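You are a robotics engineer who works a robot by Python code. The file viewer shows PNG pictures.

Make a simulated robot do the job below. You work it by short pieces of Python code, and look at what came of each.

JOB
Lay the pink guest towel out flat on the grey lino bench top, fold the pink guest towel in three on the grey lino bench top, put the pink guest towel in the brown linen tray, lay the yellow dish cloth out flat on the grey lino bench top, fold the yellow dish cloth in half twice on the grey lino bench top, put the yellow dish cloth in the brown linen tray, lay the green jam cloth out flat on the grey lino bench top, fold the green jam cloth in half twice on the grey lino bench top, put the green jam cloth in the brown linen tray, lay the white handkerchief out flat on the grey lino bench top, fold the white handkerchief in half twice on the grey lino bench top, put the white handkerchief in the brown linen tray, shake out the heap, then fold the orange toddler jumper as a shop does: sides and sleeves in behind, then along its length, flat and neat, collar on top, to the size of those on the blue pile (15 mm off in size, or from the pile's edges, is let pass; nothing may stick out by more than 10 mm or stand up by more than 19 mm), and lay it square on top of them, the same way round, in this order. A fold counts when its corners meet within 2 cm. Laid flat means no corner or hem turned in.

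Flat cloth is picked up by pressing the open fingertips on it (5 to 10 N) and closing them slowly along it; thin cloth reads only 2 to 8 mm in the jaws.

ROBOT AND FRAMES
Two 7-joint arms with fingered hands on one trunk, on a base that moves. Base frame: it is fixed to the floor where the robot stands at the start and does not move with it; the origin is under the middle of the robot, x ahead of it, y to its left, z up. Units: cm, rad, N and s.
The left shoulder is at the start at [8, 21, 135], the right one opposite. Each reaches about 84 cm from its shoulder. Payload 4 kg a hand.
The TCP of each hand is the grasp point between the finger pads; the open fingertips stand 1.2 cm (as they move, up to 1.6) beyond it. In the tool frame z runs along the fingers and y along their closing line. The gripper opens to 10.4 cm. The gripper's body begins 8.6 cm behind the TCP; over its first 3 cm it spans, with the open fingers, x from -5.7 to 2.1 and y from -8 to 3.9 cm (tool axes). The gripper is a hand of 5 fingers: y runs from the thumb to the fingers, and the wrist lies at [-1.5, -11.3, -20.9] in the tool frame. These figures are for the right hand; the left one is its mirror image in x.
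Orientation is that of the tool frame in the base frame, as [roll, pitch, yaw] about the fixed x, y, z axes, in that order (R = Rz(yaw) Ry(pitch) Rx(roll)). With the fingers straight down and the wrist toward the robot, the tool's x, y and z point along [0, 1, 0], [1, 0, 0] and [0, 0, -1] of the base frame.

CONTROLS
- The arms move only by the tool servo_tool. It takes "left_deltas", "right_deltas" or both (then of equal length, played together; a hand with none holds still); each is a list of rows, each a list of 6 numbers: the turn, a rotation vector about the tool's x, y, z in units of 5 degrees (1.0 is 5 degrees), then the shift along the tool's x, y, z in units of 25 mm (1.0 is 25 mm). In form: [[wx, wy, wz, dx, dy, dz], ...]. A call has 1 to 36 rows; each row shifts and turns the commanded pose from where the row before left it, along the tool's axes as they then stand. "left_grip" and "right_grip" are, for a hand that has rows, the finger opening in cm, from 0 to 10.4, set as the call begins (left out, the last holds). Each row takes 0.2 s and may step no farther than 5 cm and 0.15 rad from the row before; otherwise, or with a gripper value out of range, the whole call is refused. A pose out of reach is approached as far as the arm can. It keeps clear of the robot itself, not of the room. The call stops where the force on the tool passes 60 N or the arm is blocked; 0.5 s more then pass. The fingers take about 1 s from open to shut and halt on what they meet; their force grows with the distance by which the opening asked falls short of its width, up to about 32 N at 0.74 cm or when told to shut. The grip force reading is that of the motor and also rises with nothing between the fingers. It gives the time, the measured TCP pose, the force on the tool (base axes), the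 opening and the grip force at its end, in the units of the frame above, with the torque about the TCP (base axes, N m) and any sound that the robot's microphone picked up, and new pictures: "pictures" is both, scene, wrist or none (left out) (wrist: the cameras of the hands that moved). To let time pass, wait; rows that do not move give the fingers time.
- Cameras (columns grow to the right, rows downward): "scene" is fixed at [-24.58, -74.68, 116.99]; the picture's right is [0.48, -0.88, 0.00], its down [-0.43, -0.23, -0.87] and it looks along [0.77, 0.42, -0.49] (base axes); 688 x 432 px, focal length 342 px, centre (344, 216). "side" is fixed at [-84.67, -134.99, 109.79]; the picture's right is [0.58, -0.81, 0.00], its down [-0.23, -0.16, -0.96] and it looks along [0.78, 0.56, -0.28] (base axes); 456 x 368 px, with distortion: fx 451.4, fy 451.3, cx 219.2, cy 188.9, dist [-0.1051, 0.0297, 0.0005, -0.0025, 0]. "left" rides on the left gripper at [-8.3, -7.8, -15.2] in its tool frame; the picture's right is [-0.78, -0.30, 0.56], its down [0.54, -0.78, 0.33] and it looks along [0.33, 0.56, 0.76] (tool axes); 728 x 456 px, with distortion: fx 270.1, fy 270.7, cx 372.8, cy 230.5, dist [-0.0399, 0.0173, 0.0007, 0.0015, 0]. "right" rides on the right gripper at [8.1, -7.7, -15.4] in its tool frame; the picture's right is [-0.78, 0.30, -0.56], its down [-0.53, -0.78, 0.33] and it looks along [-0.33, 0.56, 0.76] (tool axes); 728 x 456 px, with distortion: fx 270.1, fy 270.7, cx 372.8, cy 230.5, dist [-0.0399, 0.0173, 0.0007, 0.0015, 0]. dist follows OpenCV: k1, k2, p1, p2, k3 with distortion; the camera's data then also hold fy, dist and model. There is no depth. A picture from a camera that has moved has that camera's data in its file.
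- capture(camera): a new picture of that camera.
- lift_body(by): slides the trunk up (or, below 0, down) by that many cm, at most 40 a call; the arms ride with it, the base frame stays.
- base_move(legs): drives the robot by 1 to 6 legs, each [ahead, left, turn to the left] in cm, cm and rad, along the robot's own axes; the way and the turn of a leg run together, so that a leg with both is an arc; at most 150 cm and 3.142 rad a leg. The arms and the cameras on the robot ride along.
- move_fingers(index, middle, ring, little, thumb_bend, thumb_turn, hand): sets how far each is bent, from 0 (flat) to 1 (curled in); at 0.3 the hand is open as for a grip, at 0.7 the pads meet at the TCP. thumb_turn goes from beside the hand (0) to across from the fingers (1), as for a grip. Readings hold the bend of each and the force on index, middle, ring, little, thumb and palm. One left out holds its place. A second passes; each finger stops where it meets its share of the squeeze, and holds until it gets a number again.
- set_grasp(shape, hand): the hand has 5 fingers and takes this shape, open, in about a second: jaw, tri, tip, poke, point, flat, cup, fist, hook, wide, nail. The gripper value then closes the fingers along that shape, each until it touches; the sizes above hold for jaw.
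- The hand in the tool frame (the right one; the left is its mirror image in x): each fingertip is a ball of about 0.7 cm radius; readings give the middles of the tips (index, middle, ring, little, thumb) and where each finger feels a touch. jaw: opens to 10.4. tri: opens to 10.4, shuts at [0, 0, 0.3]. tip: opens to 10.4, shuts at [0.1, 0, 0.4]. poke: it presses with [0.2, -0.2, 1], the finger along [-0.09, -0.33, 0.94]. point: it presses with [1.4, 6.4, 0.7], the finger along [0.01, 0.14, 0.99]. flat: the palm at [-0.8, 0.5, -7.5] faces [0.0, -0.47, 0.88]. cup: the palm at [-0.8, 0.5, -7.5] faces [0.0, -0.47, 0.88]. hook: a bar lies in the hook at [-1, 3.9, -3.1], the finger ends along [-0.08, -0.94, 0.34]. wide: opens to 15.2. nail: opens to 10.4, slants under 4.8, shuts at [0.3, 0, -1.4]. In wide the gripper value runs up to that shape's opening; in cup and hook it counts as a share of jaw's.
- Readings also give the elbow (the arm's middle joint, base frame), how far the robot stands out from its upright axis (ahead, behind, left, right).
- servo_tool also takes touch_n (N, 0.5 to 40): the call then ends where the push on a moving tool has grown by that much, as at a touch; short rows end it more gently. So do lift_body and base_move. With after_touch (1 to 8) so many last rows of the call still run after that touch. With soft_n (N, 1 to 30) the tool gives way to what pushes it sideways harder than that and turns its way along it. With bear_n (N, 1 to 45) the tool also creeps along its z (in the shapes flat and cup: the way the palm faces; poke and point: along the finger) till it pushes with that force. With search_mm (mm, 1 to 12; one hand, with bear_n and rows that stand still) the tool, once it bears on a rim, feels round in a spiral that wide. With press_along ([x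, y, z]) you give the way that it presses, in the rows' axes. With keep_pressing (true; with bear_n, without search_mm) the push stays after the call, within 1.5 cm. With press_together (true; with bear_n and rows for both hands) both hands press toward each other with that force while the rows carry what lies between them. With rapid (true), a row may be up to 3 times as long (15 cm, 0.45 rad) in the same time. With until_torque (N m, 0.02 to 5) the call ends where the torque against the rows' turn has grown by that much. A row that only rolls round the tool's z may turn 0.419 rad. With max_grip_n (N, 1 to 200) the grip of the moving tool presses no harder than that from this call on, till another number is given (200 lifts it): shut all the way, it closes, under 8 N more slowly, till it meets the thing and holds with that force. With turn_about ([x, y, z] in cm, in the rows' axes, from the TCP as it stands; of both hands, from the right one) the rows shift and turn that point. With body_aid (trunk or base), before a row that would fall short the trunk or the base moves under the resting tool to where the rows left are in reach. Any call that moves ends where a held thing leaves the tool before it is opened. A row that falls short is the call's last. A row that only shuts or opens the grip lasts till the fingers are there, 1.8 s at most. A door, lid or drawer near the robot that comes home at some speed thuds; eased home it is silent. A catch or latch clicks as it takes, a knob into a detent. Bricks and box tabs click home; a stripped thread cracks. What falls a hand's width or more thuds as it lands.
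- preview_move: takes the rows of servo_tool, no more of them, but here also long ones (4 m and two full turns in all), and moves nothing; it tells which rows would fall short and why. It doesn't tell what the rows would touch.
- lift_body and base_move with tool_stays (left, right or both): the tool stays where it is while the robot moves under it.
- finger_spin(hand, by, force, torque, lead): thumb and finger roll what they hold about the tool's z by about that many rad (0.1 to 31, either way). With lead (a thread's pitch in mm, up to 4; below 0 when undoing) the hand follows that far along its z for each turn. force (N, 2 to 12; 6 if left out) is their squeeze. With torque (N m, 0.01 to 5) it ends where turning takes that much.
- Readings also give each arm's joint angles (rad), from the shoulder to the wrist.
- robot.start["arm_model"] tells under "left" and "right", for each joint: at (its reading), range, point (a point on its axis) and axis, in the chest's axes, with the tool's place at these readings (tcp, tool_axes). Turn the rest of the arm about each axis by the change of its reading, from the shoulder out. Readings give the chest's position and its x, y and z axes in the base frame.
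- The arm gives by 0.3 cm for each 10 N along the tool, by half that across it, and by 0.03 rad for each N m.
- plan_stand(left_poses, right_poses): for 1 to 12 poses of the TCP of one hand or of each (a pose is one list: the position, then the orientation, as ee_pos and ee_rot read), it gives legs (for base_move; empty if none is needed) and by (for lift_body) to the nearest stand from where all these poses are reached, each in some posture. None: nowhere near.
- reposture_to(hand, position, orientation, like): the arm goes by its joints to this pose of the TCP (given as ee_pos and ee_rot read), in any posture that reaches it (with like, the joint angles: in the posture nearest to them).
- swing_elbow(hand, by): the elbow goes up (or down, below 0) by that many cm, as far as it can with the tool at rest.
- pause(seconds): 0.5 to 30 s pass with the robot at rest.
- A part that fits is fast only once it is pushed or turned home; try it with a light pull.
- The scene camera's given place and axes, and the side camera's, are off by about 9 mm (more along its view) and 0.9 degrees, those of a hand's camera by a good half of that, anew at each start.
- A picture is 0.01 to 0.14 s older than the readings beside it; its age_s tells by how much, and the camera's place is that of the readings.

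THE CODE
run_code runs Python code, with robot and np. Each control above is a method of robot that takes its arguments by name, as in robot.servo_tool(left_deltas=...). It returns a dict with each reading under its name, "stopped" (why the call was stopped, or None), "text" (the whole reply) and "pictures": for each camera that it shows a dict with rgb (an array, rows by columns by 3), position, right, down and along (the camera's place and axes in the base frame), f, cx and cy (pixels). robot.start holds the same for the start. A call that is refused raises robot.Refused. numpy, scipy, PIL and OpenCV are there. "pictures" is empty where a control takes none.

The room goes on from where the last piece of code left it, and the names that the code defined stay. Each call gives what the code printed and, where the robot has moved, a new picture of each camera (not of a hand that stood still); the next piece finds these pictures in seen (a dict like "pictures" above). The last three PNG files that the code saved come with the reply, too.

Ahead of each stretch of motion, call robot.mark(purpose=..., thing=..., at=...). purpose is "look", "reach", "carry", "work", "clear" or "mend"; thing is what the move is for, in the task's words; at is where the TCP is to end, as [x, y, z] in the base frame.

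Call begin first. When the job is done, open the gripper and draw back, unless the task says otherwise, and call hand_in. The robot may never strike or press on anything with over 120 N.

Request:
begin()

```text
The code runs in /workdir/runs/start0.
time_s: 0.0
left_ee_pos: [41.9, -8.4, 110.93]
left_ee_rot: [-3.139, 0.001, 1.57]
left_wrist_force: [-0.5, 0.9, 0.6]
left_moment: [-0.02, -0.02, 0.01]
left_finger_gap: 10.36
left_grasp_force: 0.1
left_shape: jaw
left_bend: [0.3, 0.3, 0.3, 0.3, 0.3, 0.97]
left_finger forces: [0.1, 0.1, 0.0, 0.0, 0.0, 0.0]
left_fingertips: [[-0.58, 5.78, 0.29], [1.02, 5.96, 0.45], [2.85, 6.06, -0.03], [4.27, 5.67, -1.94], [-0.01, -5.87, 0.23]]
left_joint angles: [-0.908, 0.618, 0.023, 1.728, -0.522, -1.857, 0.609]
left_elbow: [17.47, 8.63, 109.38]
right_ee_pos: [33.19, -40.44, 109.89]
right_ee_rot: [-3.139, 0.0, 1.57]
right_wrist_force: [0.0, 0.3, -0.3]
right_moment: [-0.02, -0.01, 0.02]
right_finger_gap: 10.36
right_grasp_force: 0.1
right_shape: jaw
right_bend: [0.3, 0.3, 0.3, 0.3, 0.3, 0.97]
right_finger forces: [0.1, 0.0, 0.0, 0.0, 0.0, 0.1]
right_fingertips: [[0.58, 5.77, 0.32], [-1.08, 5.82, 0.38], [-2.85, 5.91, -0.01], [-4.29, 5.69, -1.84], [0.02, -5.81, 0.23]]
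right_joint angles: [0.949, 0.333, 0.04, 2.138, 0.574, -2.009, -0.618]
right_elbow: [12.52, -27.28, 106.11]
trunk travel left (down, up): [-72.5, 11.5]
robot x, y, heading: [-0.08, 0.44, 0.002]
stands out: [49.6, 27.0, 30.0, 46.8]
chest position: [0.11, -0.01, 135.06]
chest axes: [[1.0, 0.0, -0.0009], [0.0, 1.0, 0.0006], [0.0009, -0.0006, 1.0]]
at 0 s; pictures: scene, right, left, side
```

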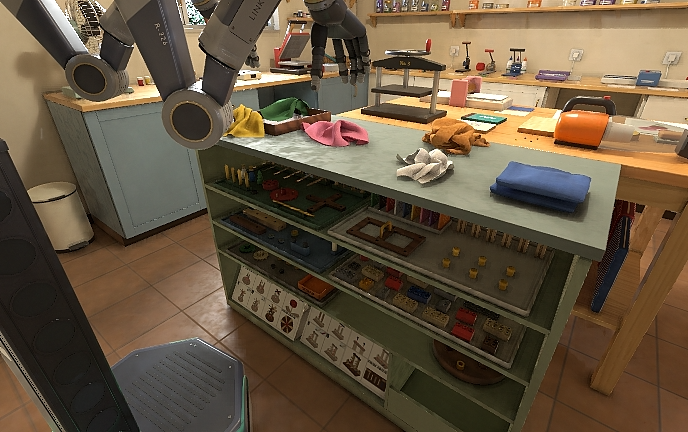

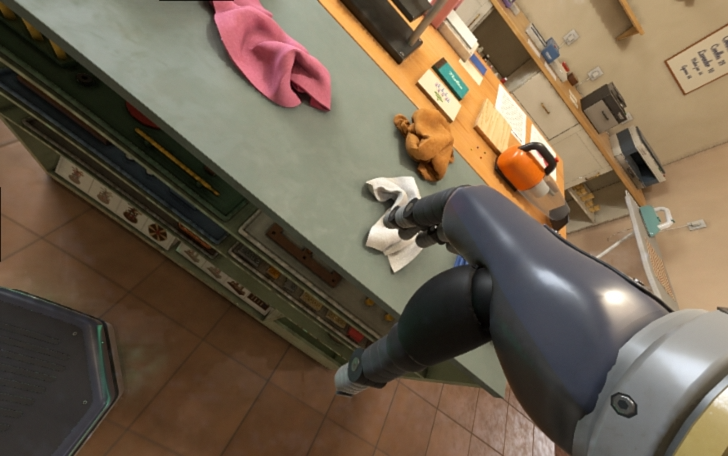

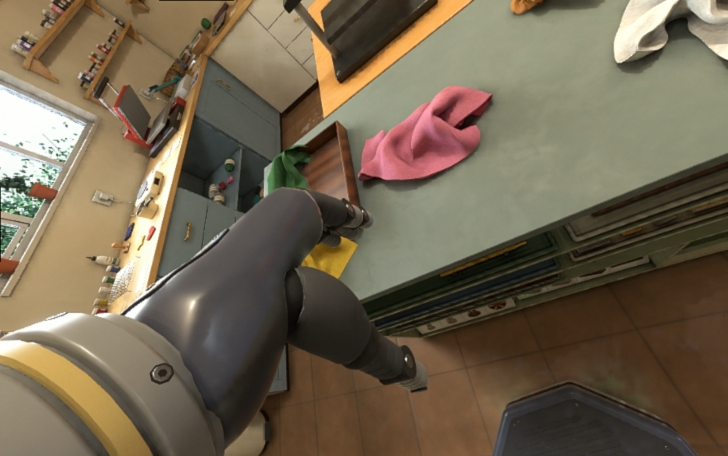

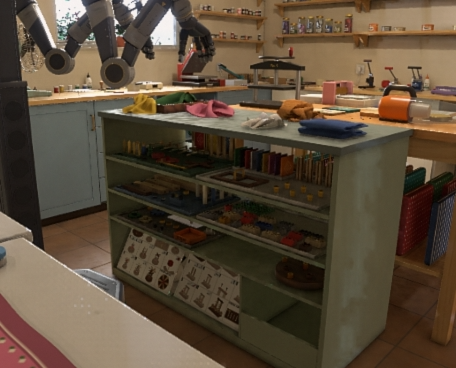

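```python
import numpy as np, cv2, json
from PIL import Image
print(robot.start.keys())
for k,v in robot.start.items():
    if k not in ('pictures','text'): print(k, v)
for k,p in robot.start['pictures'].items():
    print(k, {a:(b if a!='rgb' else b.shape) for a,b in p.items()})
print([m for m in dir(robot) if not m.startswith('_')])
p=robot.start['pictures']['scene']
Image.fromarray(p['rgb'][60:280,180:688]).resize((1524,660),Image.LANCZOS).save('s.png')
p=robot.start['pictures']['side']
Image.fromarray(p['rgb'][60:180,80:440]).resize((1440,480),Image.LANCZOS).save('s2.png')
```

```text
dict_keys(['stopped', 'text', 'time_s', 'left_ee_pos', 'left_ee_rot', 'left_wrist_force', 'left_moment', 'left_finger_gap', 'left_grasp_force', 'left_shape', 'left_bend', 'left_finger forces', 'left_fingertips', 'left_joint angles', 'left_elbow', 'right_ee_pos', 'right_ee_rot', 'right_wrist_force', 'right_moment', 'right_finger_gap', 'right_grasp_force', 'right_shape', 'right_bend', 'right_finger forces', 'right_fingertips', 'right_joint angles', 'right_elbow', 'trunk travel left (down, up)', 'robot x, y, heading', 'stands out', 'chest position', 'chest axes', 'pictures', 'arm_model'])
stopped None
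time_s 0.0
left_ee_pos [41.9, -8.4, 110.93]
left_ee_rot [-3.139, 0.001, 1.57]
left_wrist_force [-0.5, 0.9, 0.6]
left_moment [-0.02, -0.02, 0.01]
left_finger_gap 10.36
left_grasp_force 0.1
left_shape jaw
left_bend [0.3, 0.3, 0.3, 0.3, 0.3, 0.97]
left_finger forces [0.1, 0.1, 0.0, 0.0, 0.0, 0.0]
left_fingertips [[-0.58, 5.78, 0.29], [1.02, 5.96, 0.45], [2.85, 6.06, -0.03], [4.27, 5.67, -1.94], [-0.01, -5.87, 0.23]]
left_joint angles [-0.908, 0.618, 0.023, 1.728, -0.522, -1.857, 0.609]
left_elbow [17.47, 8.63, 109.38]
right_ee_pos [33.19, -40.44, 109.89]
right_ee_rot [-3.139, 0.0, 1.57]
right_wrist_force [0.0, 0.3, -0.3]
right_moment [-0.02, -0.01, 0.02]
right_finger_gap 10.36
right_grasp_force 0.1
right_shape jaw
right_bend [0.3, 0.3, 0.3, 0.3, 0.3, 0.97]
right_finger forces [0.1, 0.0, 0.0, 0.0, 0.0, 0.1]
right_fingertips [[0.58, 5.77, 0.32], [-1.08, 5.82, 0.38], [-2.85, 5.91, -0.01], [-4.29, 5.69, -1.84], [0.02, -5.81, 0.23]]
right_joint angles [0.949, 0.333, 0.04, 2.138, 0.574, -2.009, -0.618]
right_elbow [12.52, -27.28, 106.11]
trunk travel left (down, up) [-72.5, 11.5]
robot x, y, heading [-0.08, 0.44, 0.002]
stands out [49.6, 27.0, 30.0, 46.8]
chest position [0.11, -0.01, 135.06]
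chest axes [[1.0, 0.0, -0.0009], [0.0, 1.0, 0.0006], [0.0009, -0.0006, 1.0]]
arm_model {'left': {'at': [-0.90687, 0.6175, 0.02234, 1.7277, -0.52098, -1.85773, 0.60982], 'range': [[-1.8675, 1.8675], [-1.15192, 2.16421], [-2.56563, 2.56563], [0.03491, 2.56563], [-2.86234, 2.86234], [-2.00713, 2.00713], [-3.00197, 3.00197]], 'point': [[7.88, 21.09, 6.89], [7.88, 21.09, -0.11], [11.1, 16.98, -7.44], [17.57, 8.64, -25.71], [21.09, 4.47, -17.56], [30.42, -6.72, -3.29], [34.63, -6.72, -8.87]], 'axis': [[-0.0009, 0.0006, 1.0], [-0.7876, -0.6162, -0.0003], [-0.3575, 0.4566, 0.8147], [-0.7762, -0.6304, 0.0127], [-0.4571, 0.5488, -0.6999], [-0.457, -0.82, -0.3445], [-0.6025, 0.0005, 0.7981]], 'slides': [False, False, False, False, False, False, False], 'tcp': [41.78, -8.23, -24.2], 'tool_axes': [[-0.0001, 1.0, -0.0007], [1.0, 0.0001, 0.0008], [0.0008, -0.0007, -1.0]]}, 'right': {'at': [0.94928, 0.33301, 0.04084, 2.13785, 0.57421, -2.00957, -0.61837], 'range': [[-1.8675, 1.8675], [-1.15192, 2.16421], [-2.56563, 2.56563], [0.03491, 2.56563], [-2.86234, 2.86234], [-2.00713, 2.00713], [-3.00197, 3.00197]], 'point': [[7.88, -20.91, 6.92], [7.88, -20.91, -0.08], [9.6, -23.31, -8.59], [12.59, -27.32, -29.08], [14.9, -31.06, -20.32], [21.69, -41.75, -4.33], [25.91, -41.76, -9.91]], 'axis': [[0.0009, -0.0006, -1.0], [-0.813, -0.5823, -0.0003], [0.1912, -0.2664, -0.9447], [-0.8348, -0.5504, -0.0137], [0.3328, -0.5243, 0.7838], [-0.4627, -0.815, -0.3487], [0.6025, -0.0005, -0.7982]], 'slides': [False, False, False, False, False, False, False], 'tcp': [33.06, -40.27, -25.24], 'tool_axes': [[0.0001, 1.0, -0.0006], [1.0, -0.0001, 0.0008], [0.0008, -0.0006, -1.0]]}}
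scene {'position': array([-24.58, -74.68, 116.99]), 'right': array([ 0.4828, -0.8757,  0.    ]), 'down': array([-0.4252, -0.2344, -0.8742]), 'along': array([ 0.7656,  0.4221, -0.4856]), 'f': 342.3, 'cx': 344.0, 'cy': 216.0, 'age_s': 0.013, 'rgb': (432, 688, 3)}
right {'position': array([ 25.51, -32.39, 125.26]), 'right': array([ 0.2974, -0.776 ,  0.5562]), 'down': array([-0.7763, -0.5357, -0.3323]), 'along': array([ 0.5558, -0.3329, -0.7617]), 'f': 270.1, 'cx': 372.8, 'cy': 230.5, 'fy': 270.7, 'dist': array([-0.0399,  0.0173,  0.0007,  0.0015,  0.    ]), 'model': 'radial', 'age_s': 0.027, 'rgb': (456, 728, 3)}
left {'position': array([ 34.12, -16.69, 126.11]), 'right': array([-0.2955, -0.7753, -0.5582]), 'down': array([-0.777 ,  0.5351, -0.3318]), 'along': array([ 0.5559,  0.3356, -0.7605]), 'f': 270.1, 'cx': 372.8, 'cy': 230.5, 'fy': 270.7, 'dist': array([-0.0399,  0.0173,  0.0007,  0.0015,  0.    ]), 'model': 'radial', 'age_s': 0.04, 'rgb': (456, 728, 3)}
side {'position': array([ -84.67, -134.99,  109.79]), 'right': array([ 0.5823, -0.813 ,  0.    ]), 'down': array([-0.2267, -0.1624, -0.9603]), 'along': array([ 0.7807,  0.5592, -0.2789]), 'f': 451.4, 'cx': 219.2, 'cy': 188.9, 'fy': 451.3, 'dist': array([-0.1051,  0.0297,  0.0005, -0.0025,  0.    ]), 'model': 'radial', 'age_s': 0.033, 'rgb': (368, 456, 3)}
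['Refused', 'start']
at 0 s; pictures: s.png, s2.png
```

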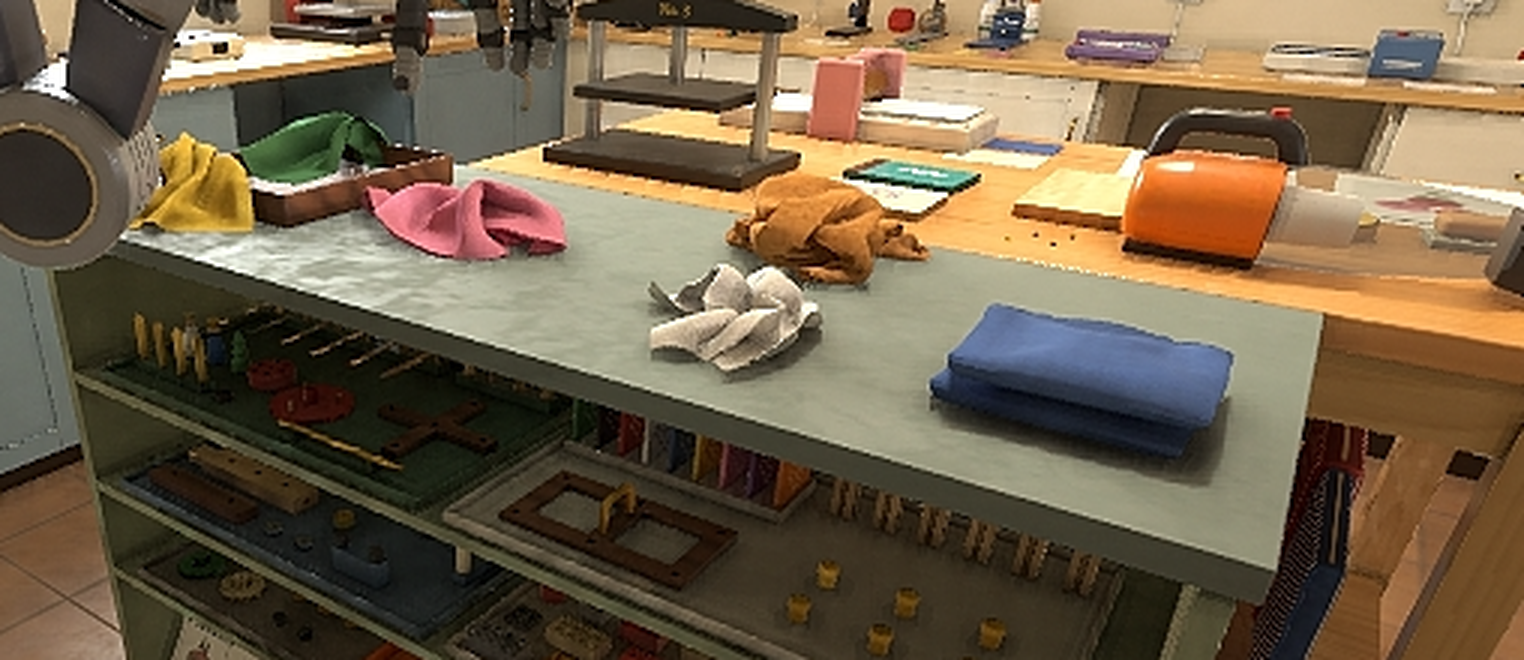

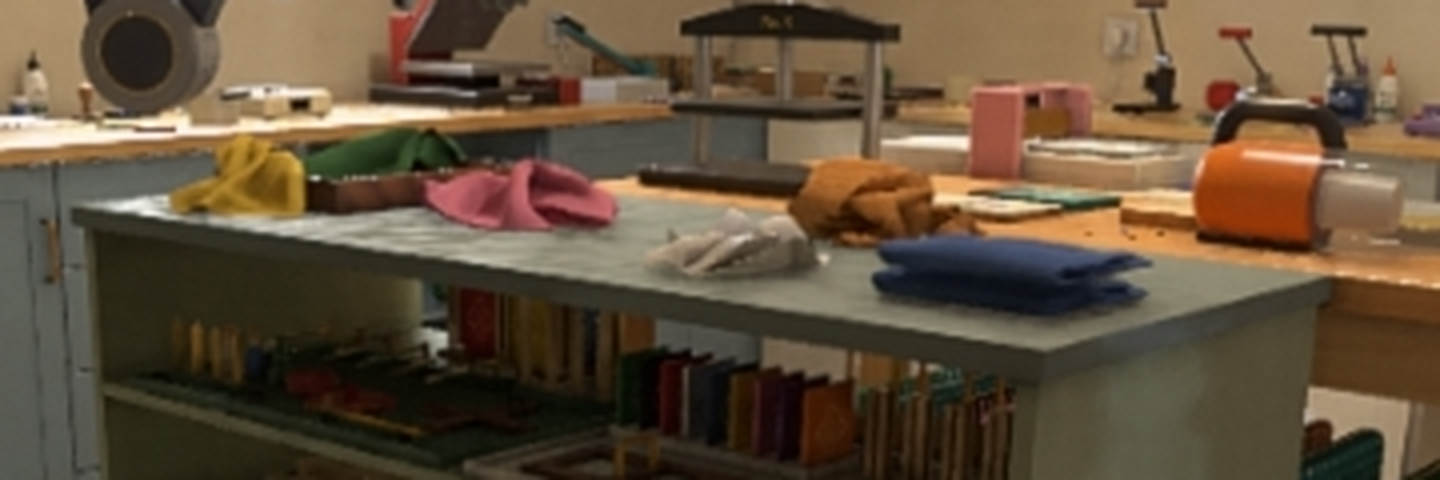

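```python
import numpy as np, cv2
from PIL import Image
from scipy.spatial.transform import Rotation as Rot
def camK(p):
    K=np.array([[p['f'],0,p['cx']],[0,p.get('fy',p['f']),p['cy']],[0,0,1.]])
    d=np.array(p.get('dist',np.zeros(5)),float)
    R=np.array([p['right'],p['down'],p['along']],float)
    return K,d,R,np.array(p['position'],float)
def proj(p,X):
    K,d,R,c=camK(p); X=np.asarray(X,float); sh=X.shape[:-1]
    Y=(X.reshape(-1,3)-c)@R.T
    x=Y[:,0]/Y[:,2]; y=Y[:,1]/Y[:,2]; r2=x*x+y*y
    k=1+d[0]*r2+d[1]*r2**2+d[4]*r2**3
    xd=x*k+2*d[2]*x*y+d[3]*(r2+2*x*x); yd=y*k+d[2]*(r2+2*y*y)+2*d[3]*x*y
    uv=np.stack([K[0,0]*xd+K[0,2],K[1,1]*yd+K[1,2]],-1)
    uv[(Y[:,2]<=0.5)|(r2>4)]=-1e4
    return uv.reshape(sh+(2,))
def ray(p,uv):
    K,d,R,c=camK(p)
    n=cv2.undistortPointsIter(np.array([[uv]],float),K,d,None,None,(cv2.TERM_CRITERIA_COUNT|cv2.TERM_CRITERIA_EPS,50,1e-9))[0,0]
    v=R.T@np.array([n[0],n[1],1]); return c,v/np.linalg.norm(v)
def onz(p,uv,z):
    c,v=ray(p,uv); return c+v*(z-c[2])/v[2]
def tri(*obs):
    A=np.zeros((3,3));b=np.zeros(3);rs=[]
    for p,uv in obs:
        c,v=ray(p,uv);M=np.eye(3)-np.outer(v,v);A+=M;b+=M@c;rs.append((c,M))
    X=np.linalg.solve(A,b); return X,[round(float(np.linalg.norm(M@(X-c))),2) for c,M in rs]
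def ortho(p,z,xr,yr,s=10,grid=5):
    # picture up = +x, picture left = +y
    xs=np.arange(xr[1],xr[0],-1/s); ys=np.arange(yr[1],yr[0],-1/s)
    G=np.stack(list(np.meshgrid(xs,ys,indexing='ij'))+[np.full((len(xs),len(ys)),z)],-1)
    uv=proj(p,G).astype(np.float32)
    im=cv2.remap(p['rgb'],uv[...,0],uv[...,1],cv2.INTER_CUBIC)
    if grid:
        ov=im.copy()
        for x in np.arange(np.ceil(xr[0]/grid)*grid,xr[1],grid):
            r=int(round((xr[1]-x)*s)); cv2.line(ov,(0,r),(im.shape[1],r),(255,255,255),1)
        for y in np.arange(np.ceil(yr[0]/grid)*grid,yr[1],grid):
            c=int(round((yr[1]-y)*s)); cv2.line(ov,(c,0),(c,im.shape[0]),(255,255,255),1)
        im=cv2.addWeighted(im,0.78,ov,0.22,0)
        for x in np.arange(np.ceil(xr[0]/grid)*grid,xr[1],grid):
            r=int(round((xr[1]-x)*s)); cv2.putText(im,'%d'%x,(2,r+4),0,0.42,(0,255,255),1)
        for y in np.arange(np.ceil(yr[0]/grid)*grid,yr[1],grid):
            c=int(round((yr[1]-y)*s)); cv2.putText(im,'%d'%y,(c-10,12),0,0.42,(0,255,255),1)
    return im
def save(im,n): Image.fromarray(im).save(n)
def crop(p,u0,v0,u1,v1,k=3,n=None,step=20):
    im=np.array(Image.fromarray(p['rgb'][v0:v1,u0:u1]).resize(((u1-u0)*k,(v1-v0)*k),Image.LANCZOS))
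    for u in range(-(-u0//step)*step,u1,step):
        c=int((u-u0+.5)*k); cv2.line(im,(c,0),(c,6),(0,255,255),1); cv2.putText(im,str(u),(c-12,17),0,0.38,(0,255,255),1)
    for v in range(-(-v0//step)*step,v1,step):
        r=int((v-v0+.5)*k); cv2.line(im,(0,r),(6,r),(0,255,255),1); cv2.putText(im,str(v),(8,r+4),0,0.38,(0,255,255),1)
    if n: save(im,n)
    return im
P0=robot.start['pictures']
print(tri((P0['scene'],(604,250)),(P0['side'],(341.5,148))))
print(tri((P0['scene'],(620.5,164.5)),(P0['side'],(412,130))))
print('pink corner',tri((P0['scene'],(368,142)),(P0['left'],(492,95)),(P0['right'],(330,110))))
print('white corner',tri((P0['scene'],(397,177)),(P0['left'],(617,62)),(P0['right'],(367,182))))
crop(P0['left'],230,0,728,310,3,'a.png')
crop(P0['right'],180,0,580,320,3,'b.png')
```

```text
(array([ 37.39221998, -90.0303378 ,  85.02155247]), [0.57, 0.57])
(array([ 88.85128776, -98.11673079,  84.68215396]), [0.64, 0.64])
pink corner (array([ 73.69882351, -30.17302023,  85.08749634]), [1.02, 0.34, 0.69])
white corner (array([ 65.75718518, -45.15610665,  80.9933883 ]), [3.47, 1.8, 1.83])
at 0 s; pictures: a.png, b.png
```

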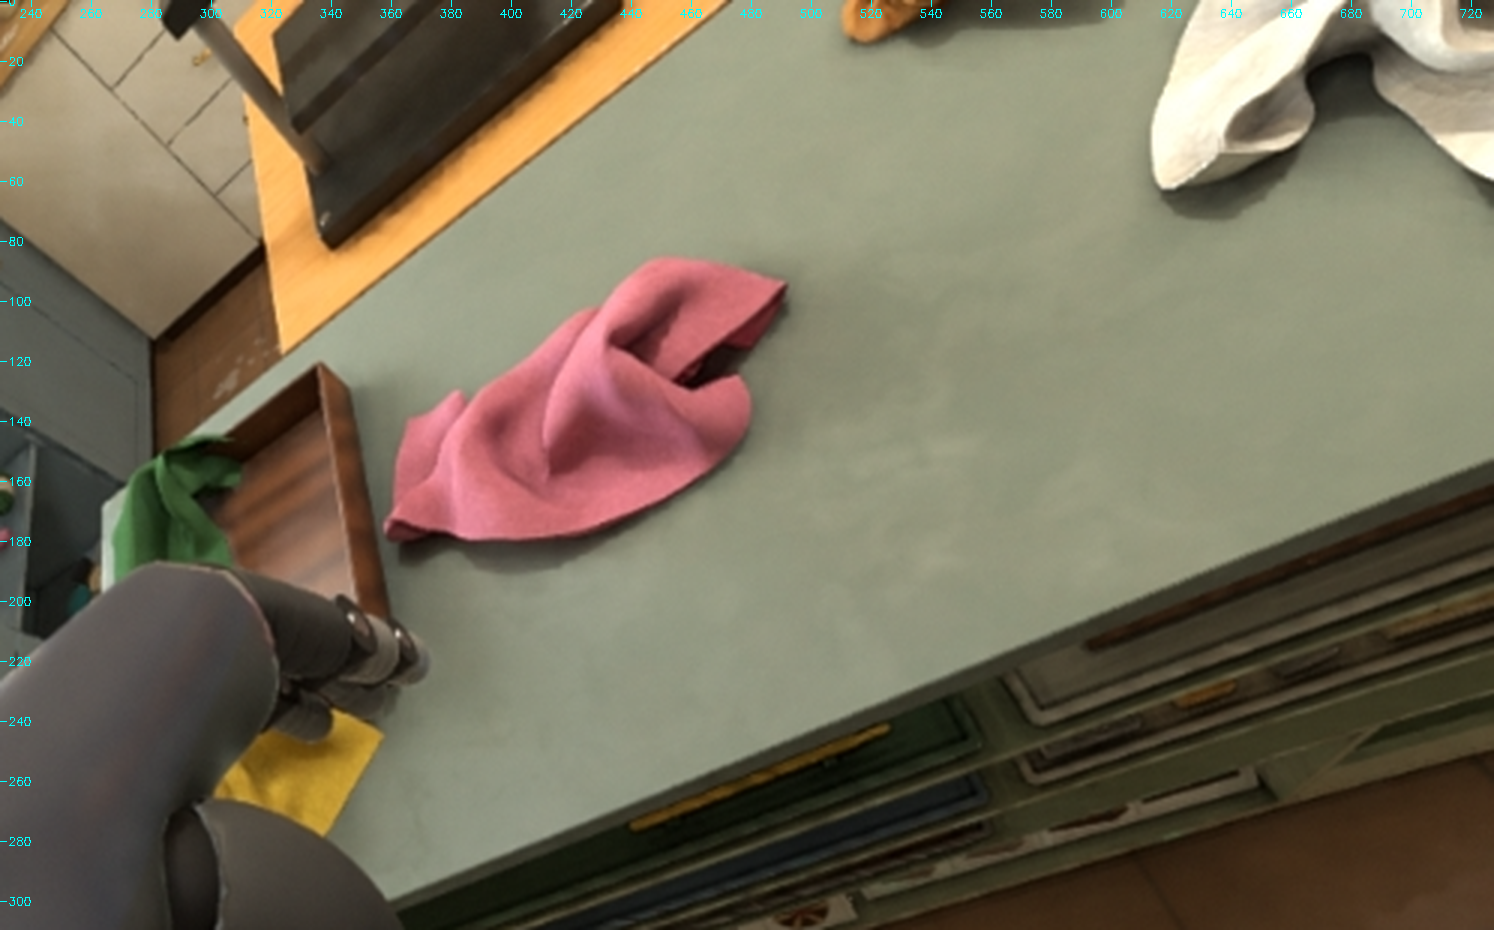

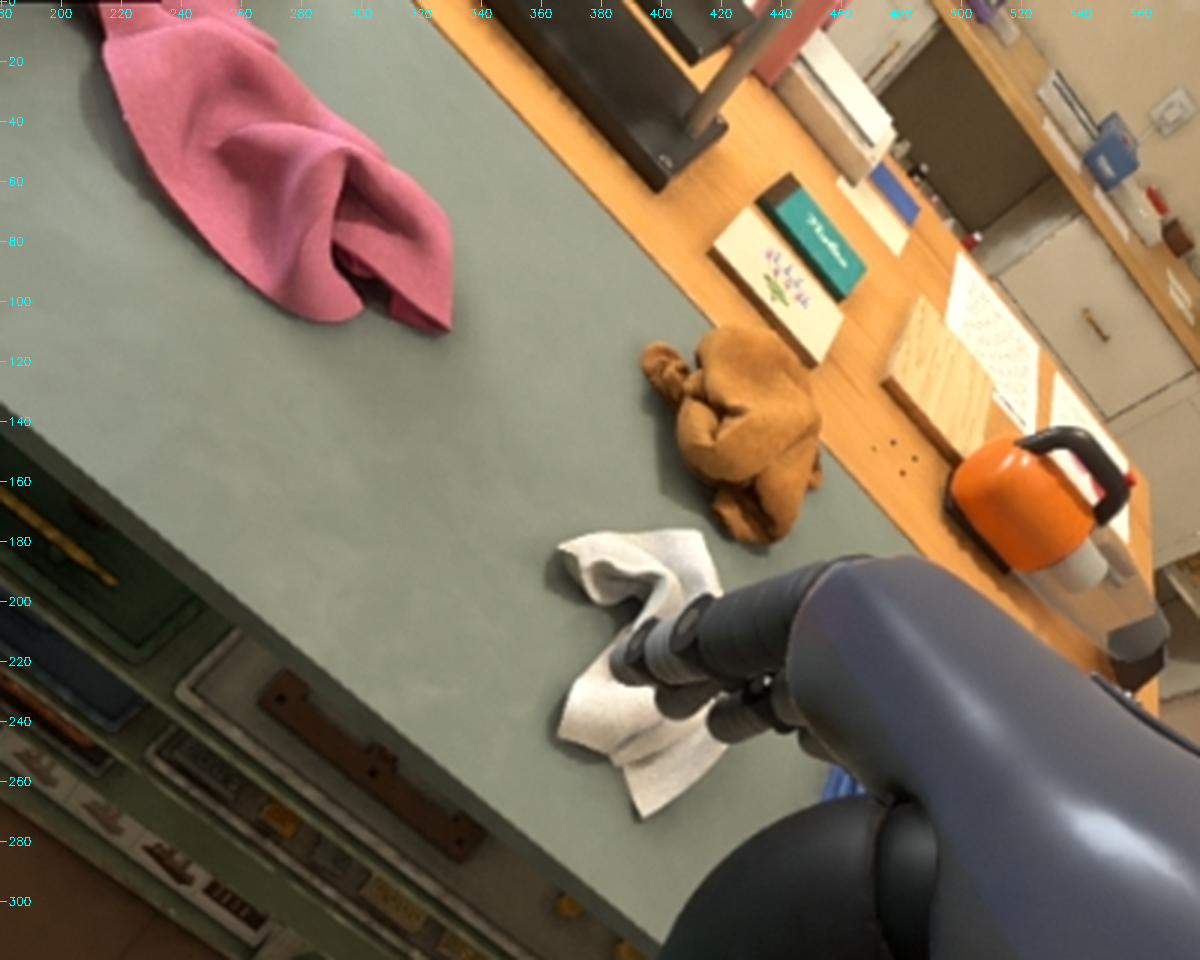

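```python
ZT=85.0
for k in ['scene','left','right']:
    save(ortho(P0[k],ZT,(25,115),(-105,60),s=9),k+'.png')
```

```text
at 0 s; pictures: scene.png, left.png, right.png
```

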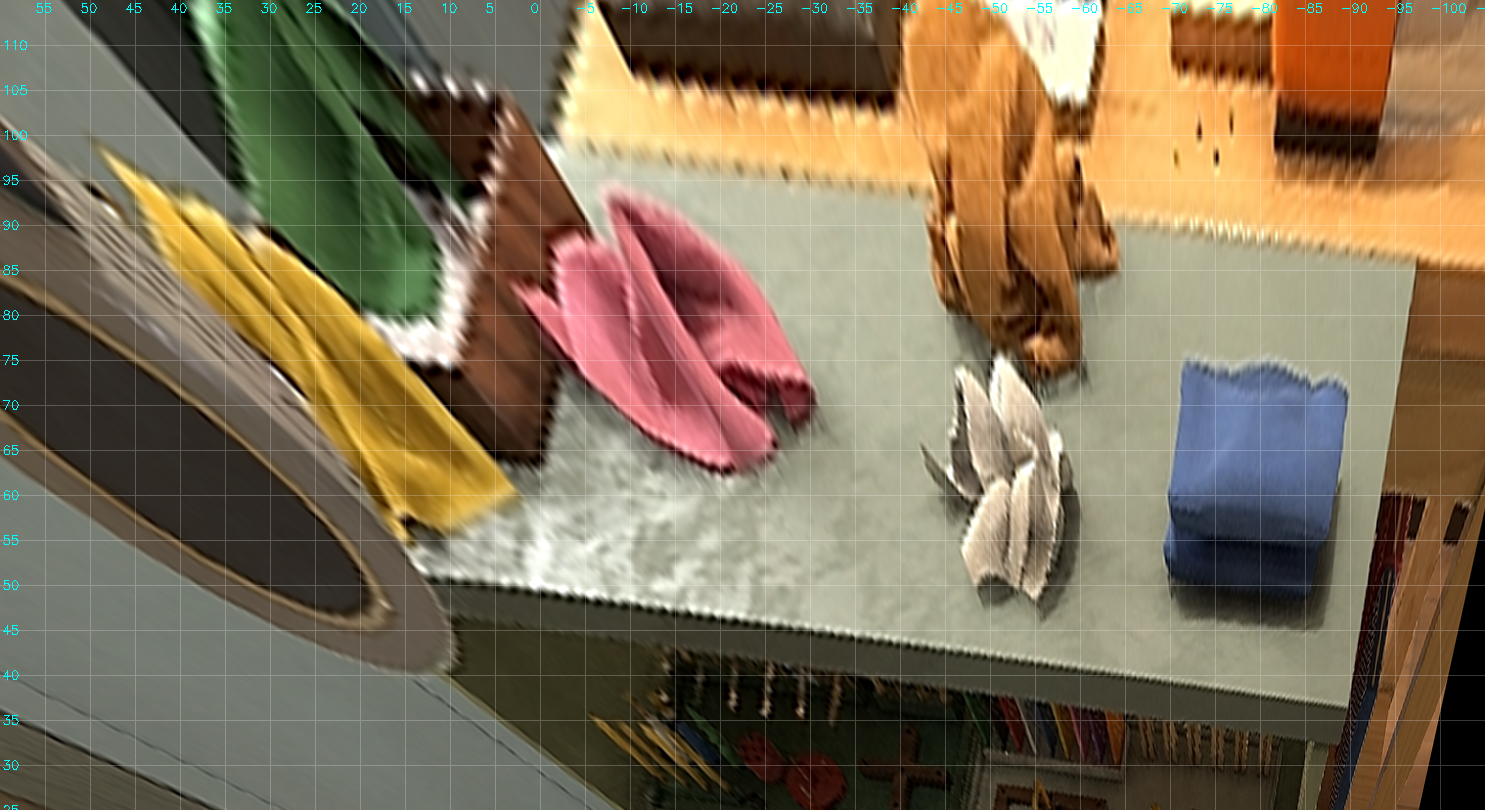

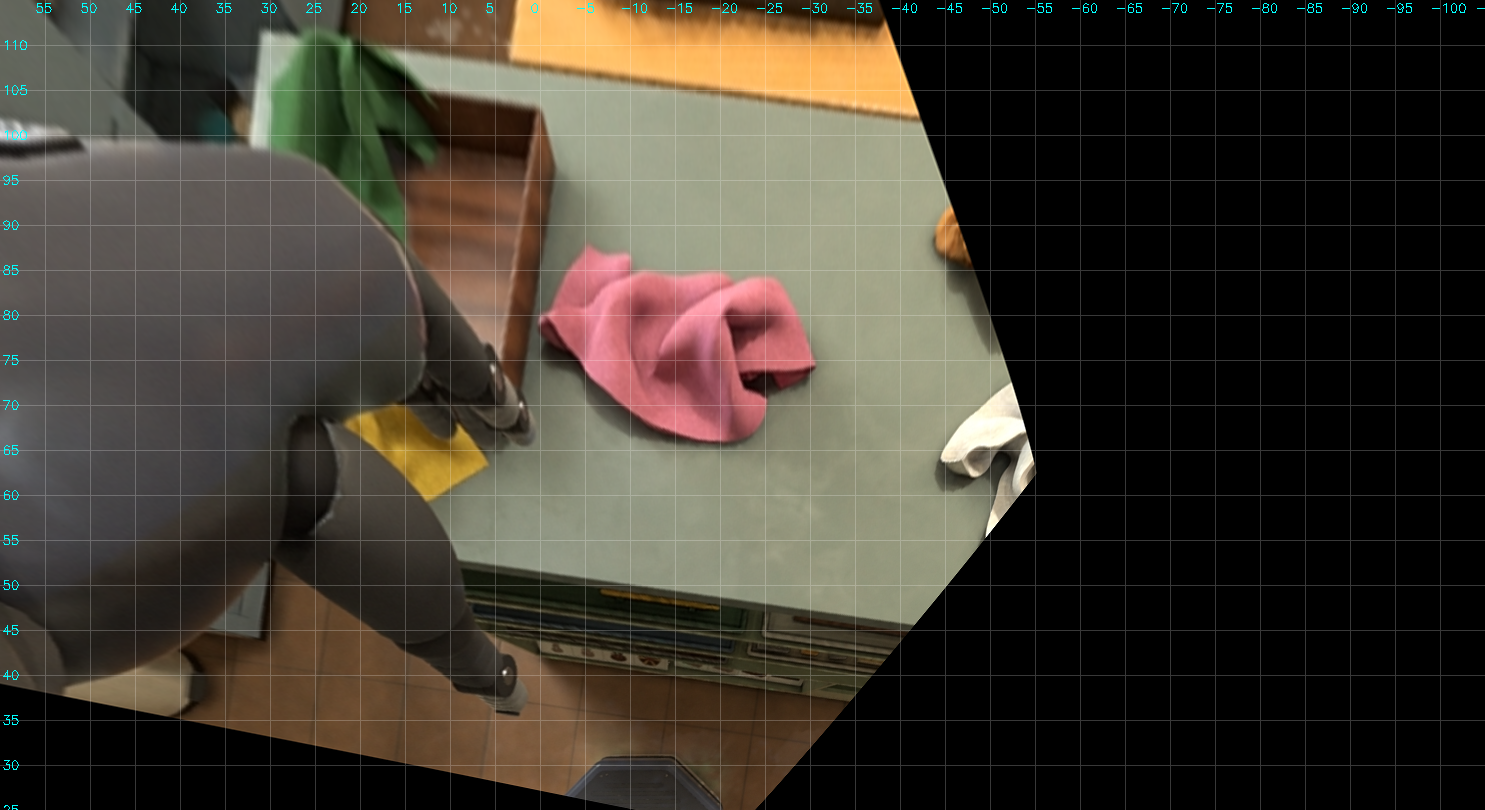

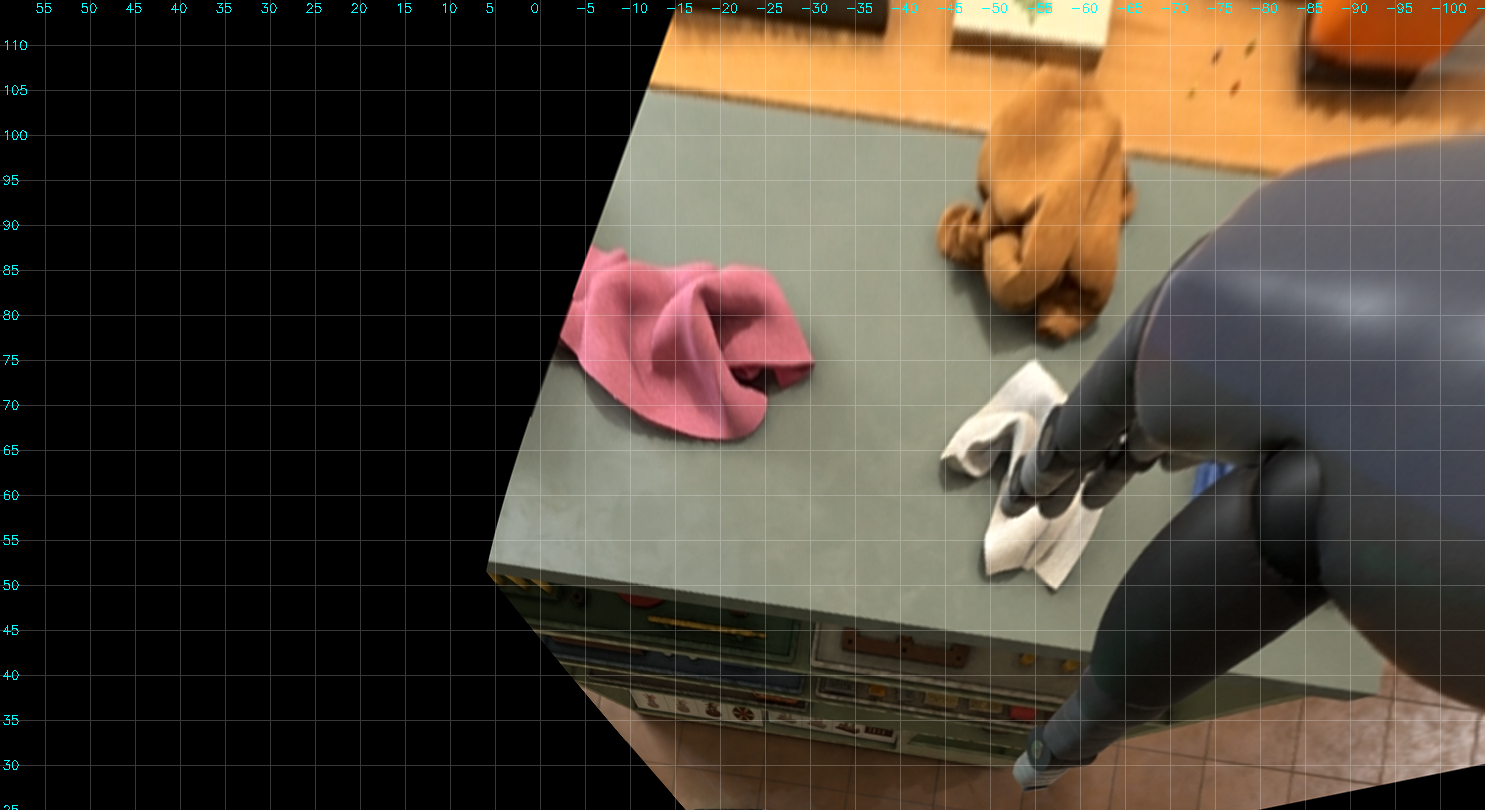

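```python
L=P0['left'];Rr=P0['right'];S=P0['scene']
def edgepts(p,z,x0f,ys,w=3,sign=1):
    out=[]
    for y in ys:
        xs=x0f(y)+np.arange(-w,w,0.05)
        G=np.stack([xs,np.full_like(xs,y),np.full_like(xs,z)],-1)
        uv=proj(p,G).astype(np.float32)
        c=cv2.remap(p['rgb'],uv[None,:,0],uv[None,:,1],cv2.INTER_LINEAR)[0].astype(float)
        c=cv2.GaussianBlur(c,(1,9),0)
        g=np.linalg.norm(np.gradient(c,axis=0),axis=1)
        out.append((y,xs[np.argmax(g)]))
    return np.array(out)
for nm,p,ys in [('L',L,np.arange(5,-39,-2.)),('R',Rr,np.arange(3,-58,-2.))]:
    e=edgepts(p,85,lambda y:51.5+y*0.145,ys,1.2); print(nm,'front',np.polyfit(e[:,0],e[:,1],1))
for nm,p,ys in [('L',L,np.arange(0,-39,-2.)),('R',Rr,np.r_[np.arange(-15,-47,-2.),np.arange(-67,-79,-2.)])]:
    e=edgepts(p,85,lambda y:107.6+y*0.145,ys,2); print(nm,'rear',np.polyfit(e[:,0],e[:,1],1))
for z in (20,25,30,35):
    print(z,[onz(L,uv,z).round(1) for uv in [(568,383),(505,403),(667,422)]],[onz(Rr,uv,z).round(1) for uv in [(105,322),(118,395),(0,288)]])
print('cab foot',onz(S,(228,305),0),onz(S,(385,415),0), onz(Rr,(55,178),0),onz(Rr,(330,365),0))
crop(P0['scene'],190,80,350,160,8,'a.png',10)
crop(P0['side'],95,80,255,130,8,'b.png',10)
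crop(P0['scene'],470,140,630,230,8,'c.png',10)
```

```text
L front [ 0.14275551 51.52545172]
R front [ 0.14956653 51.79103831]
L rear [  0.14082707 108.04071429]
R rear [  0.13877253 107.45775234]
20 [array([ 25.8, -11. ,  20. ]), array([26.2,  8.5, 20. ]), array([ 12.7, -25.6,  20. ])] [array([ 24.3, -12.5,  20. ]), array([ 10.5, -26.4,  20. ]), array([23.7,  9.4, 20. ])]
25 [array([ 26.2, -11.3,  25. ]), array([26.5,  7.3, 25. ]), array([ 13.7, -25.2,  25. ])] [array([ 24.4, -13.5,  25. ]), array([ 11.2, -26.7,  25. ]), array([23.8,  7.5, 25. ])]
30 [array([ 26.6, -11.6,  30. ]), array([26.9,  6.1, 30. ]), array([ 14.7, -24.7,  30. ])] [array([ 24.5, -14.4,  30. ]), array([ 11.9, -27. ,  30. ]), array([23.9,  5.5, 30. ])]
35 [array([ 27. , -11.8,  35. ]), array([27.3,  4.9, 35. ]), array([ 15.7, -24.3,  35. ])] [array([ 24.5, -15.3,  35. ]), array([ 12.6, -27.2,  35. ]), array([24. ,  3.5, 35. ])]
cab foot [56.06651324 33.28721981  0.        ] [ 43.2523987  -53.38040751   0.        ] [57.70495678 32.84806352  0.        ] [ 40.13847338 -91.11481294   0.        ]
at 0 s; pictures: a.png, b.png, c.png
```

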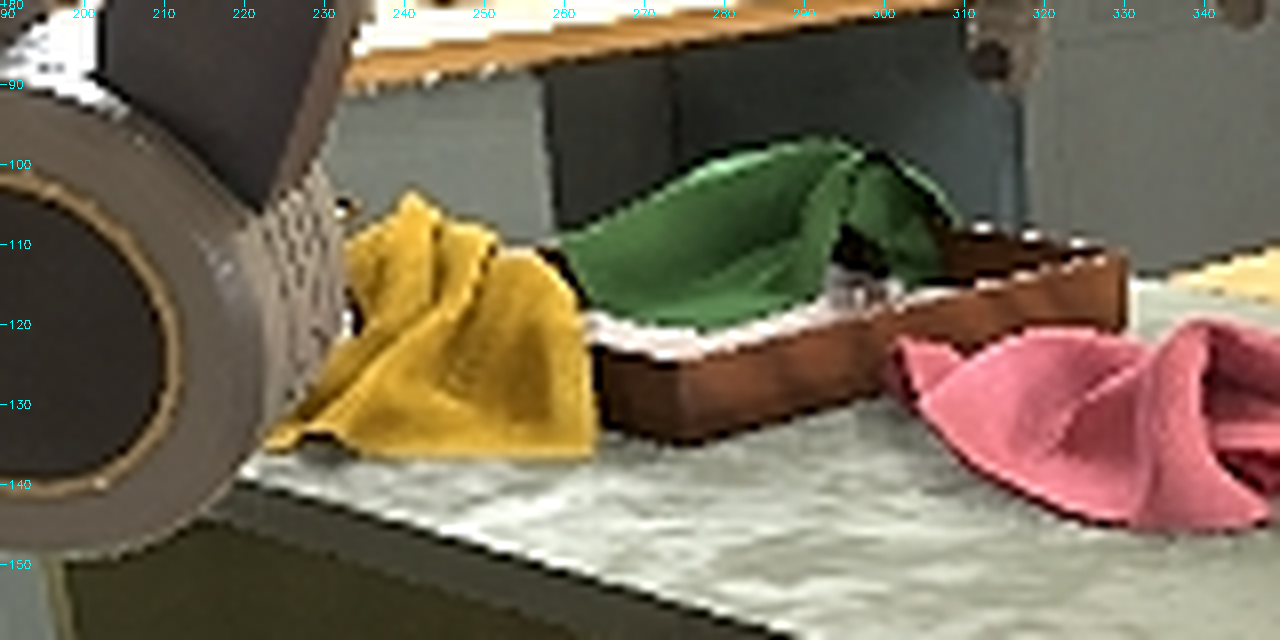

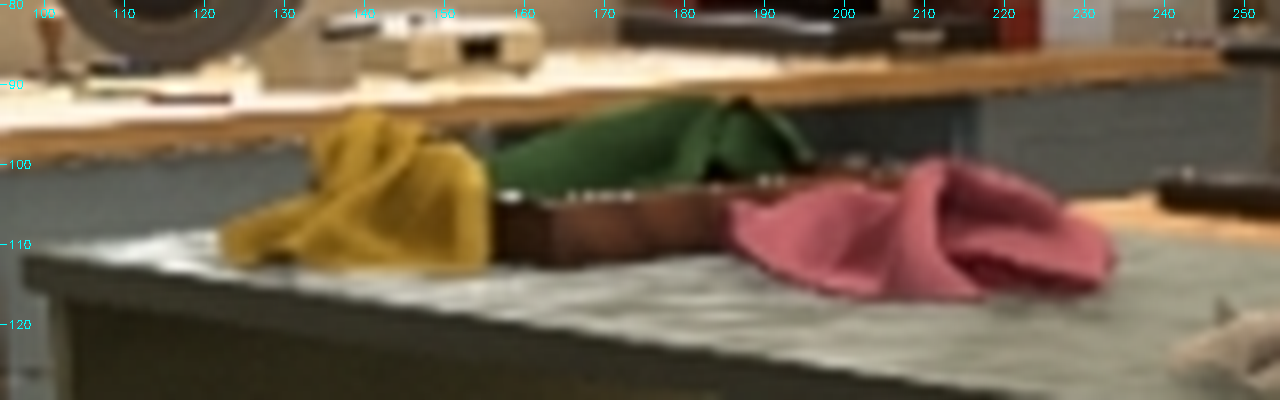

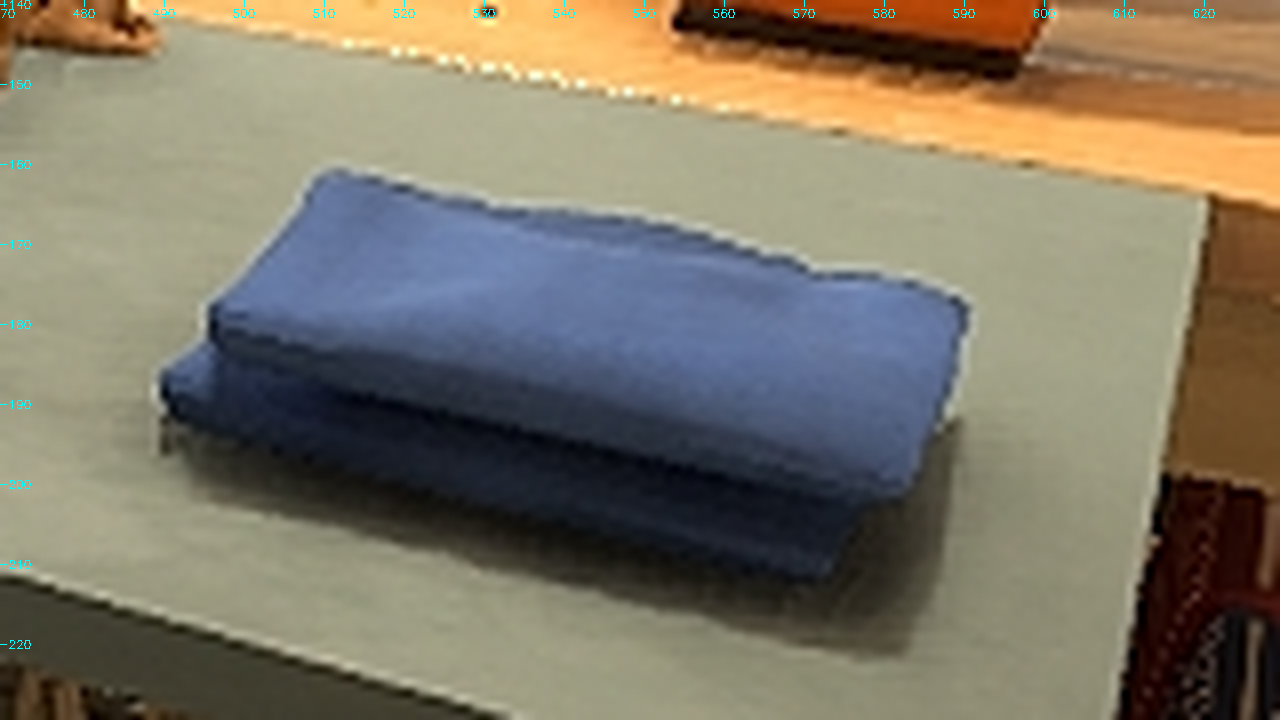

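```python
from scipy.optimize import least_squares
from scipy.spatial.transform import Slerp
from scipy.interpolate import CubicSpline, PchipInterpolator
YB=-0.1426; RB=Rot.from_euler('z',YB).as_matrix(); OB=np.array([51.1,0,85.0])
def toB(p): return RB.T@np.asarray(p,float)-OB
def toW(p): return RB@(np.asarray(p,float)+OB)
def camB(p):
    q=dict(p); q['position']=toB(p['position'])
    for k in('right','down','along'): q[k]=RB.T@np.asarray(p[k],float)
    return q
R0=np.array([[0,1,0],[1,0,0],[0,0,-1.]]).T
def ori(yaw=0,pitch=0,roll=0):
    # yaw about bench z (deg). pitch>0: fingers point forward (wrist lower); roll about the closing line
    return Rot.from_euler('z',yaw,degrees=True).as_matrix()@Rot.from_euler('y',-pitch,degrees=True).as_matrix()@Rot.from_euler('x',roll,degrees=True).as_matrix()@R0
ST=dict(robot.start)
def meas(h,st=None):
    st=st or ST
    return toB(st[h+'_ee_pos']), RB.T@Rot.from_euler('xyz',st[h+'_ee_rot']).as_matrix()
AM=robot.start['arm_model']
def fk(h,q,full=False):
    m=AM[h]; R=np.eye(3); t=np.zeros(3); pts=[]
    for i in range(7):
        p=np.array(m['point'][i]); a=np.array(m['axis'][i]); a=a/np.linalg.norm(a)
        pts.append(R@p+t)
        Ri=Rot.from_rotvec(a*(q[i]-m['at'][i])).as_matrix()
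        t=t+R@(p-Ri@p); R=R@Ri
    P=R@np.array(m['tcp'])+t; Q=R@np.array(m['tool_axes']).T
    return (P,Q,np.array(pts)) if full else (P,Q)
def chestB(st=None):
    st=st or ST
    return toB(st['chest position']), RB.T@np.array(st['chest axes']).T
def ik(h,p,R,q0=None,ch=None,w=0.02):
    c,C=ch if ch is not None else chestB()
    pl=C.T@(np.asarray(p,float)-c); Rl=C.T@R
    rg=np.array(AM[h]['range']); q0=np.clip(np.array(q0 if q0 is not None else ST[h+'_joint angles']),rg[:,0]+1e-3,rg[:,1]-1e-3)
    def f(q):
        P,Q=fk(h,q); return np.r_[P-pl,30*Rot.from_matrix(Q@Rl.T).as_rotvec(),w*(q-q0)]
    s=least_squares(f,q0,bounds=(rg[:,0],rg[:,1]),max_nfev=60)
    P,Q,pts=fk(h,s.x,True)
    return s.x,float(np.linalg.norm(s.fun[:6])),pts@C.T+c
for h in('left','right'):
    print(h,meas(h)[0].round(1), (chestB()[1]@fk(h,ST[h+'_joint angles'])[0]+chestB()[0]).round(1))
for zc in (50,40,32):
  print('chest z',zc)
  for yaw in (0,45,90):
    ch=(np.array([-31,-11,zc]),np.eye(3)); s=''
    for x in (5,15,25,35,45):
        for y in (-30,-11,5):
            q,e,pts=ik('right',[x,y,1],ori(yaw),q0=[0.3,0.6,0,1.6,0,-1.3,0],ch=ch)
            s+=' %4.1f/%2d/%4.1f'%(e,pts[3][2],q[5])
        s+=' |'
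    print(yaw,s)
```

```text
left [-8.4 -2.4 25.9] [-8.5 -2.2 25.9]
right [-12.5 -35.3  24.9] [-12.5 -35.1  24.8]
chest z 50
0   0.0/22/-0.8  0.0/20/-1.1  0.0/22/-1.4 |  0.0/20/-0.9  0.0/20/-1.1  0.0/24/-1.2 |  0.0/20/-0.9  0.0/22/-1.0  0.0/29/-0.9 |  0.0/25/-0.8  0.0/28/-0.7  4.6/34/-0.6 |  3.1/34/-0.4  5.7/34/-0.5 11.4/35/-0.5 |
45   0.0/20/-1.3  0.0/20/-0.9  0.0/20/-0.9 |  0.0/19/-1.2  0.0/20/-1.0  0.0/22/-0.8 |  0.0/22/-1.1  0.0/22/-0.9  0.0/27/-0.7 |  0.0/30/-0.9  0.0/32/-0.7  4.2/34/-0.5 |  6.6/36/-0.7  7.4/36/-0.6 11.6/36/-0.4 |
90   0.0/19/-1.8  0.0/19/-1.4  0.0/21/-1.1 |  0.0/21/-1.6  0.0/21/-1.3  0.0/25/-1.0 |  0.0/28/-1.4  0.0/28/-1.2  2.1/34/-0.9 |  5.3/35/-1.2  5.4/35/-1.0  8.9/36/-0.8 | 12.6/37/-1.1 12.8/37/-0.9 16.2/38/-0.8 |
chest z 40
0   0.0/12/-1.2  0.0/ 9/-1.5  0.0/12/-1.6 |  0.0/ 9/-1.3  0.0/10/-1.4  0.0/14/-1.4 |  0.0/11/-1.2  0.0/13/-1.3  0.0/18/-1.2 |  0.0/15/-1.1  0.0/18/-1.0  1.2/28/-0.8 |  0.0/26/-0.7  2.4/28/-0.7  8.2/29/-0.6 |
45   0.0/10/-1.6  0.0/10/-1.3  0.0/11/-1.3 |  0.0/10/-1.5  0.0/10/-1.3  0.0/13/-1.2 |  0.0/12/-1.4  0.0/13/-1.2  0.0/18/-1.0 |  0.0/19/-1.2  0.0/19/-1.0  0.9/28/-0.7 |  3.5/29/-0.9  4.2/29/-0.7  8.4/30/-0.6 |
90   0.0/10/-2.0  0.0/10/-1.6  0.0/12/-1.3 |  0.0/12/-1.8  0.0/12/-1.6  0.0/16/-1.3 |  0.0/18/-1.7  0.0/18/-1.5  0.0/24/-1.2 |  2.4/29/-1.4  2.5/29/-1.2  6.0/30/-1.0 |  9.9/31/-1.3 10.1/31/-1.1 13.4/31/-0.9 |
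chest z 32
0   0.0/ 2/-1.6  0.0/ 2/-1.8  0.0/ 5/-1.8 |  0.0/ 2/-1.6  0.0/ 3/-1.7  0.0/ 8/-1.6 |  0.0/ 4/-1.5  0.0/ 6/-1.5  0.0/12/-1.4 |  0.0/ 9/-1.3  0.0/11/-1.3  0.0/22/-1.0 |  0.0/18/-1.0  0.8/24/-0.8  6.6/24/-0.8 |
45   0.0/ 1/-1.9  0.0/ 1/-1.6  0.0/ 4/-1.5 |  0.0/ 3/-1.7  0.0/ 3/-1.5  0.0/ 7/-1.4 |  0.0/ 6/-1.6  0.0/ 7/-1.4  0.0/11/-1.2 |  0.0/12/-1.4  0.0/13/-1.2  0.0/21/-0.9 |  2.0/24/-1.0  2.6/24/-0.9  6.8/25/-0.7 |
90   0.0/ 4/-2.0  0.0/ 3/-1.8  0.0/ 6/-1.5 |  0.0/ 6/-2.0  0.0/ 6/-1.7  0.0/ 9/-1.5 |  0.0/12/-1.8  0.0/11/-1.6  0.0/17/-1.3 |  1.0/24/-1.5  1.0/24/-1.3  4.6/25/-1.1 |  8.7/26/-1.4  8.7/26/-1.2 12.0/26/-1.0 |
at 0 s; pictures: none, as the robot has not moved
```

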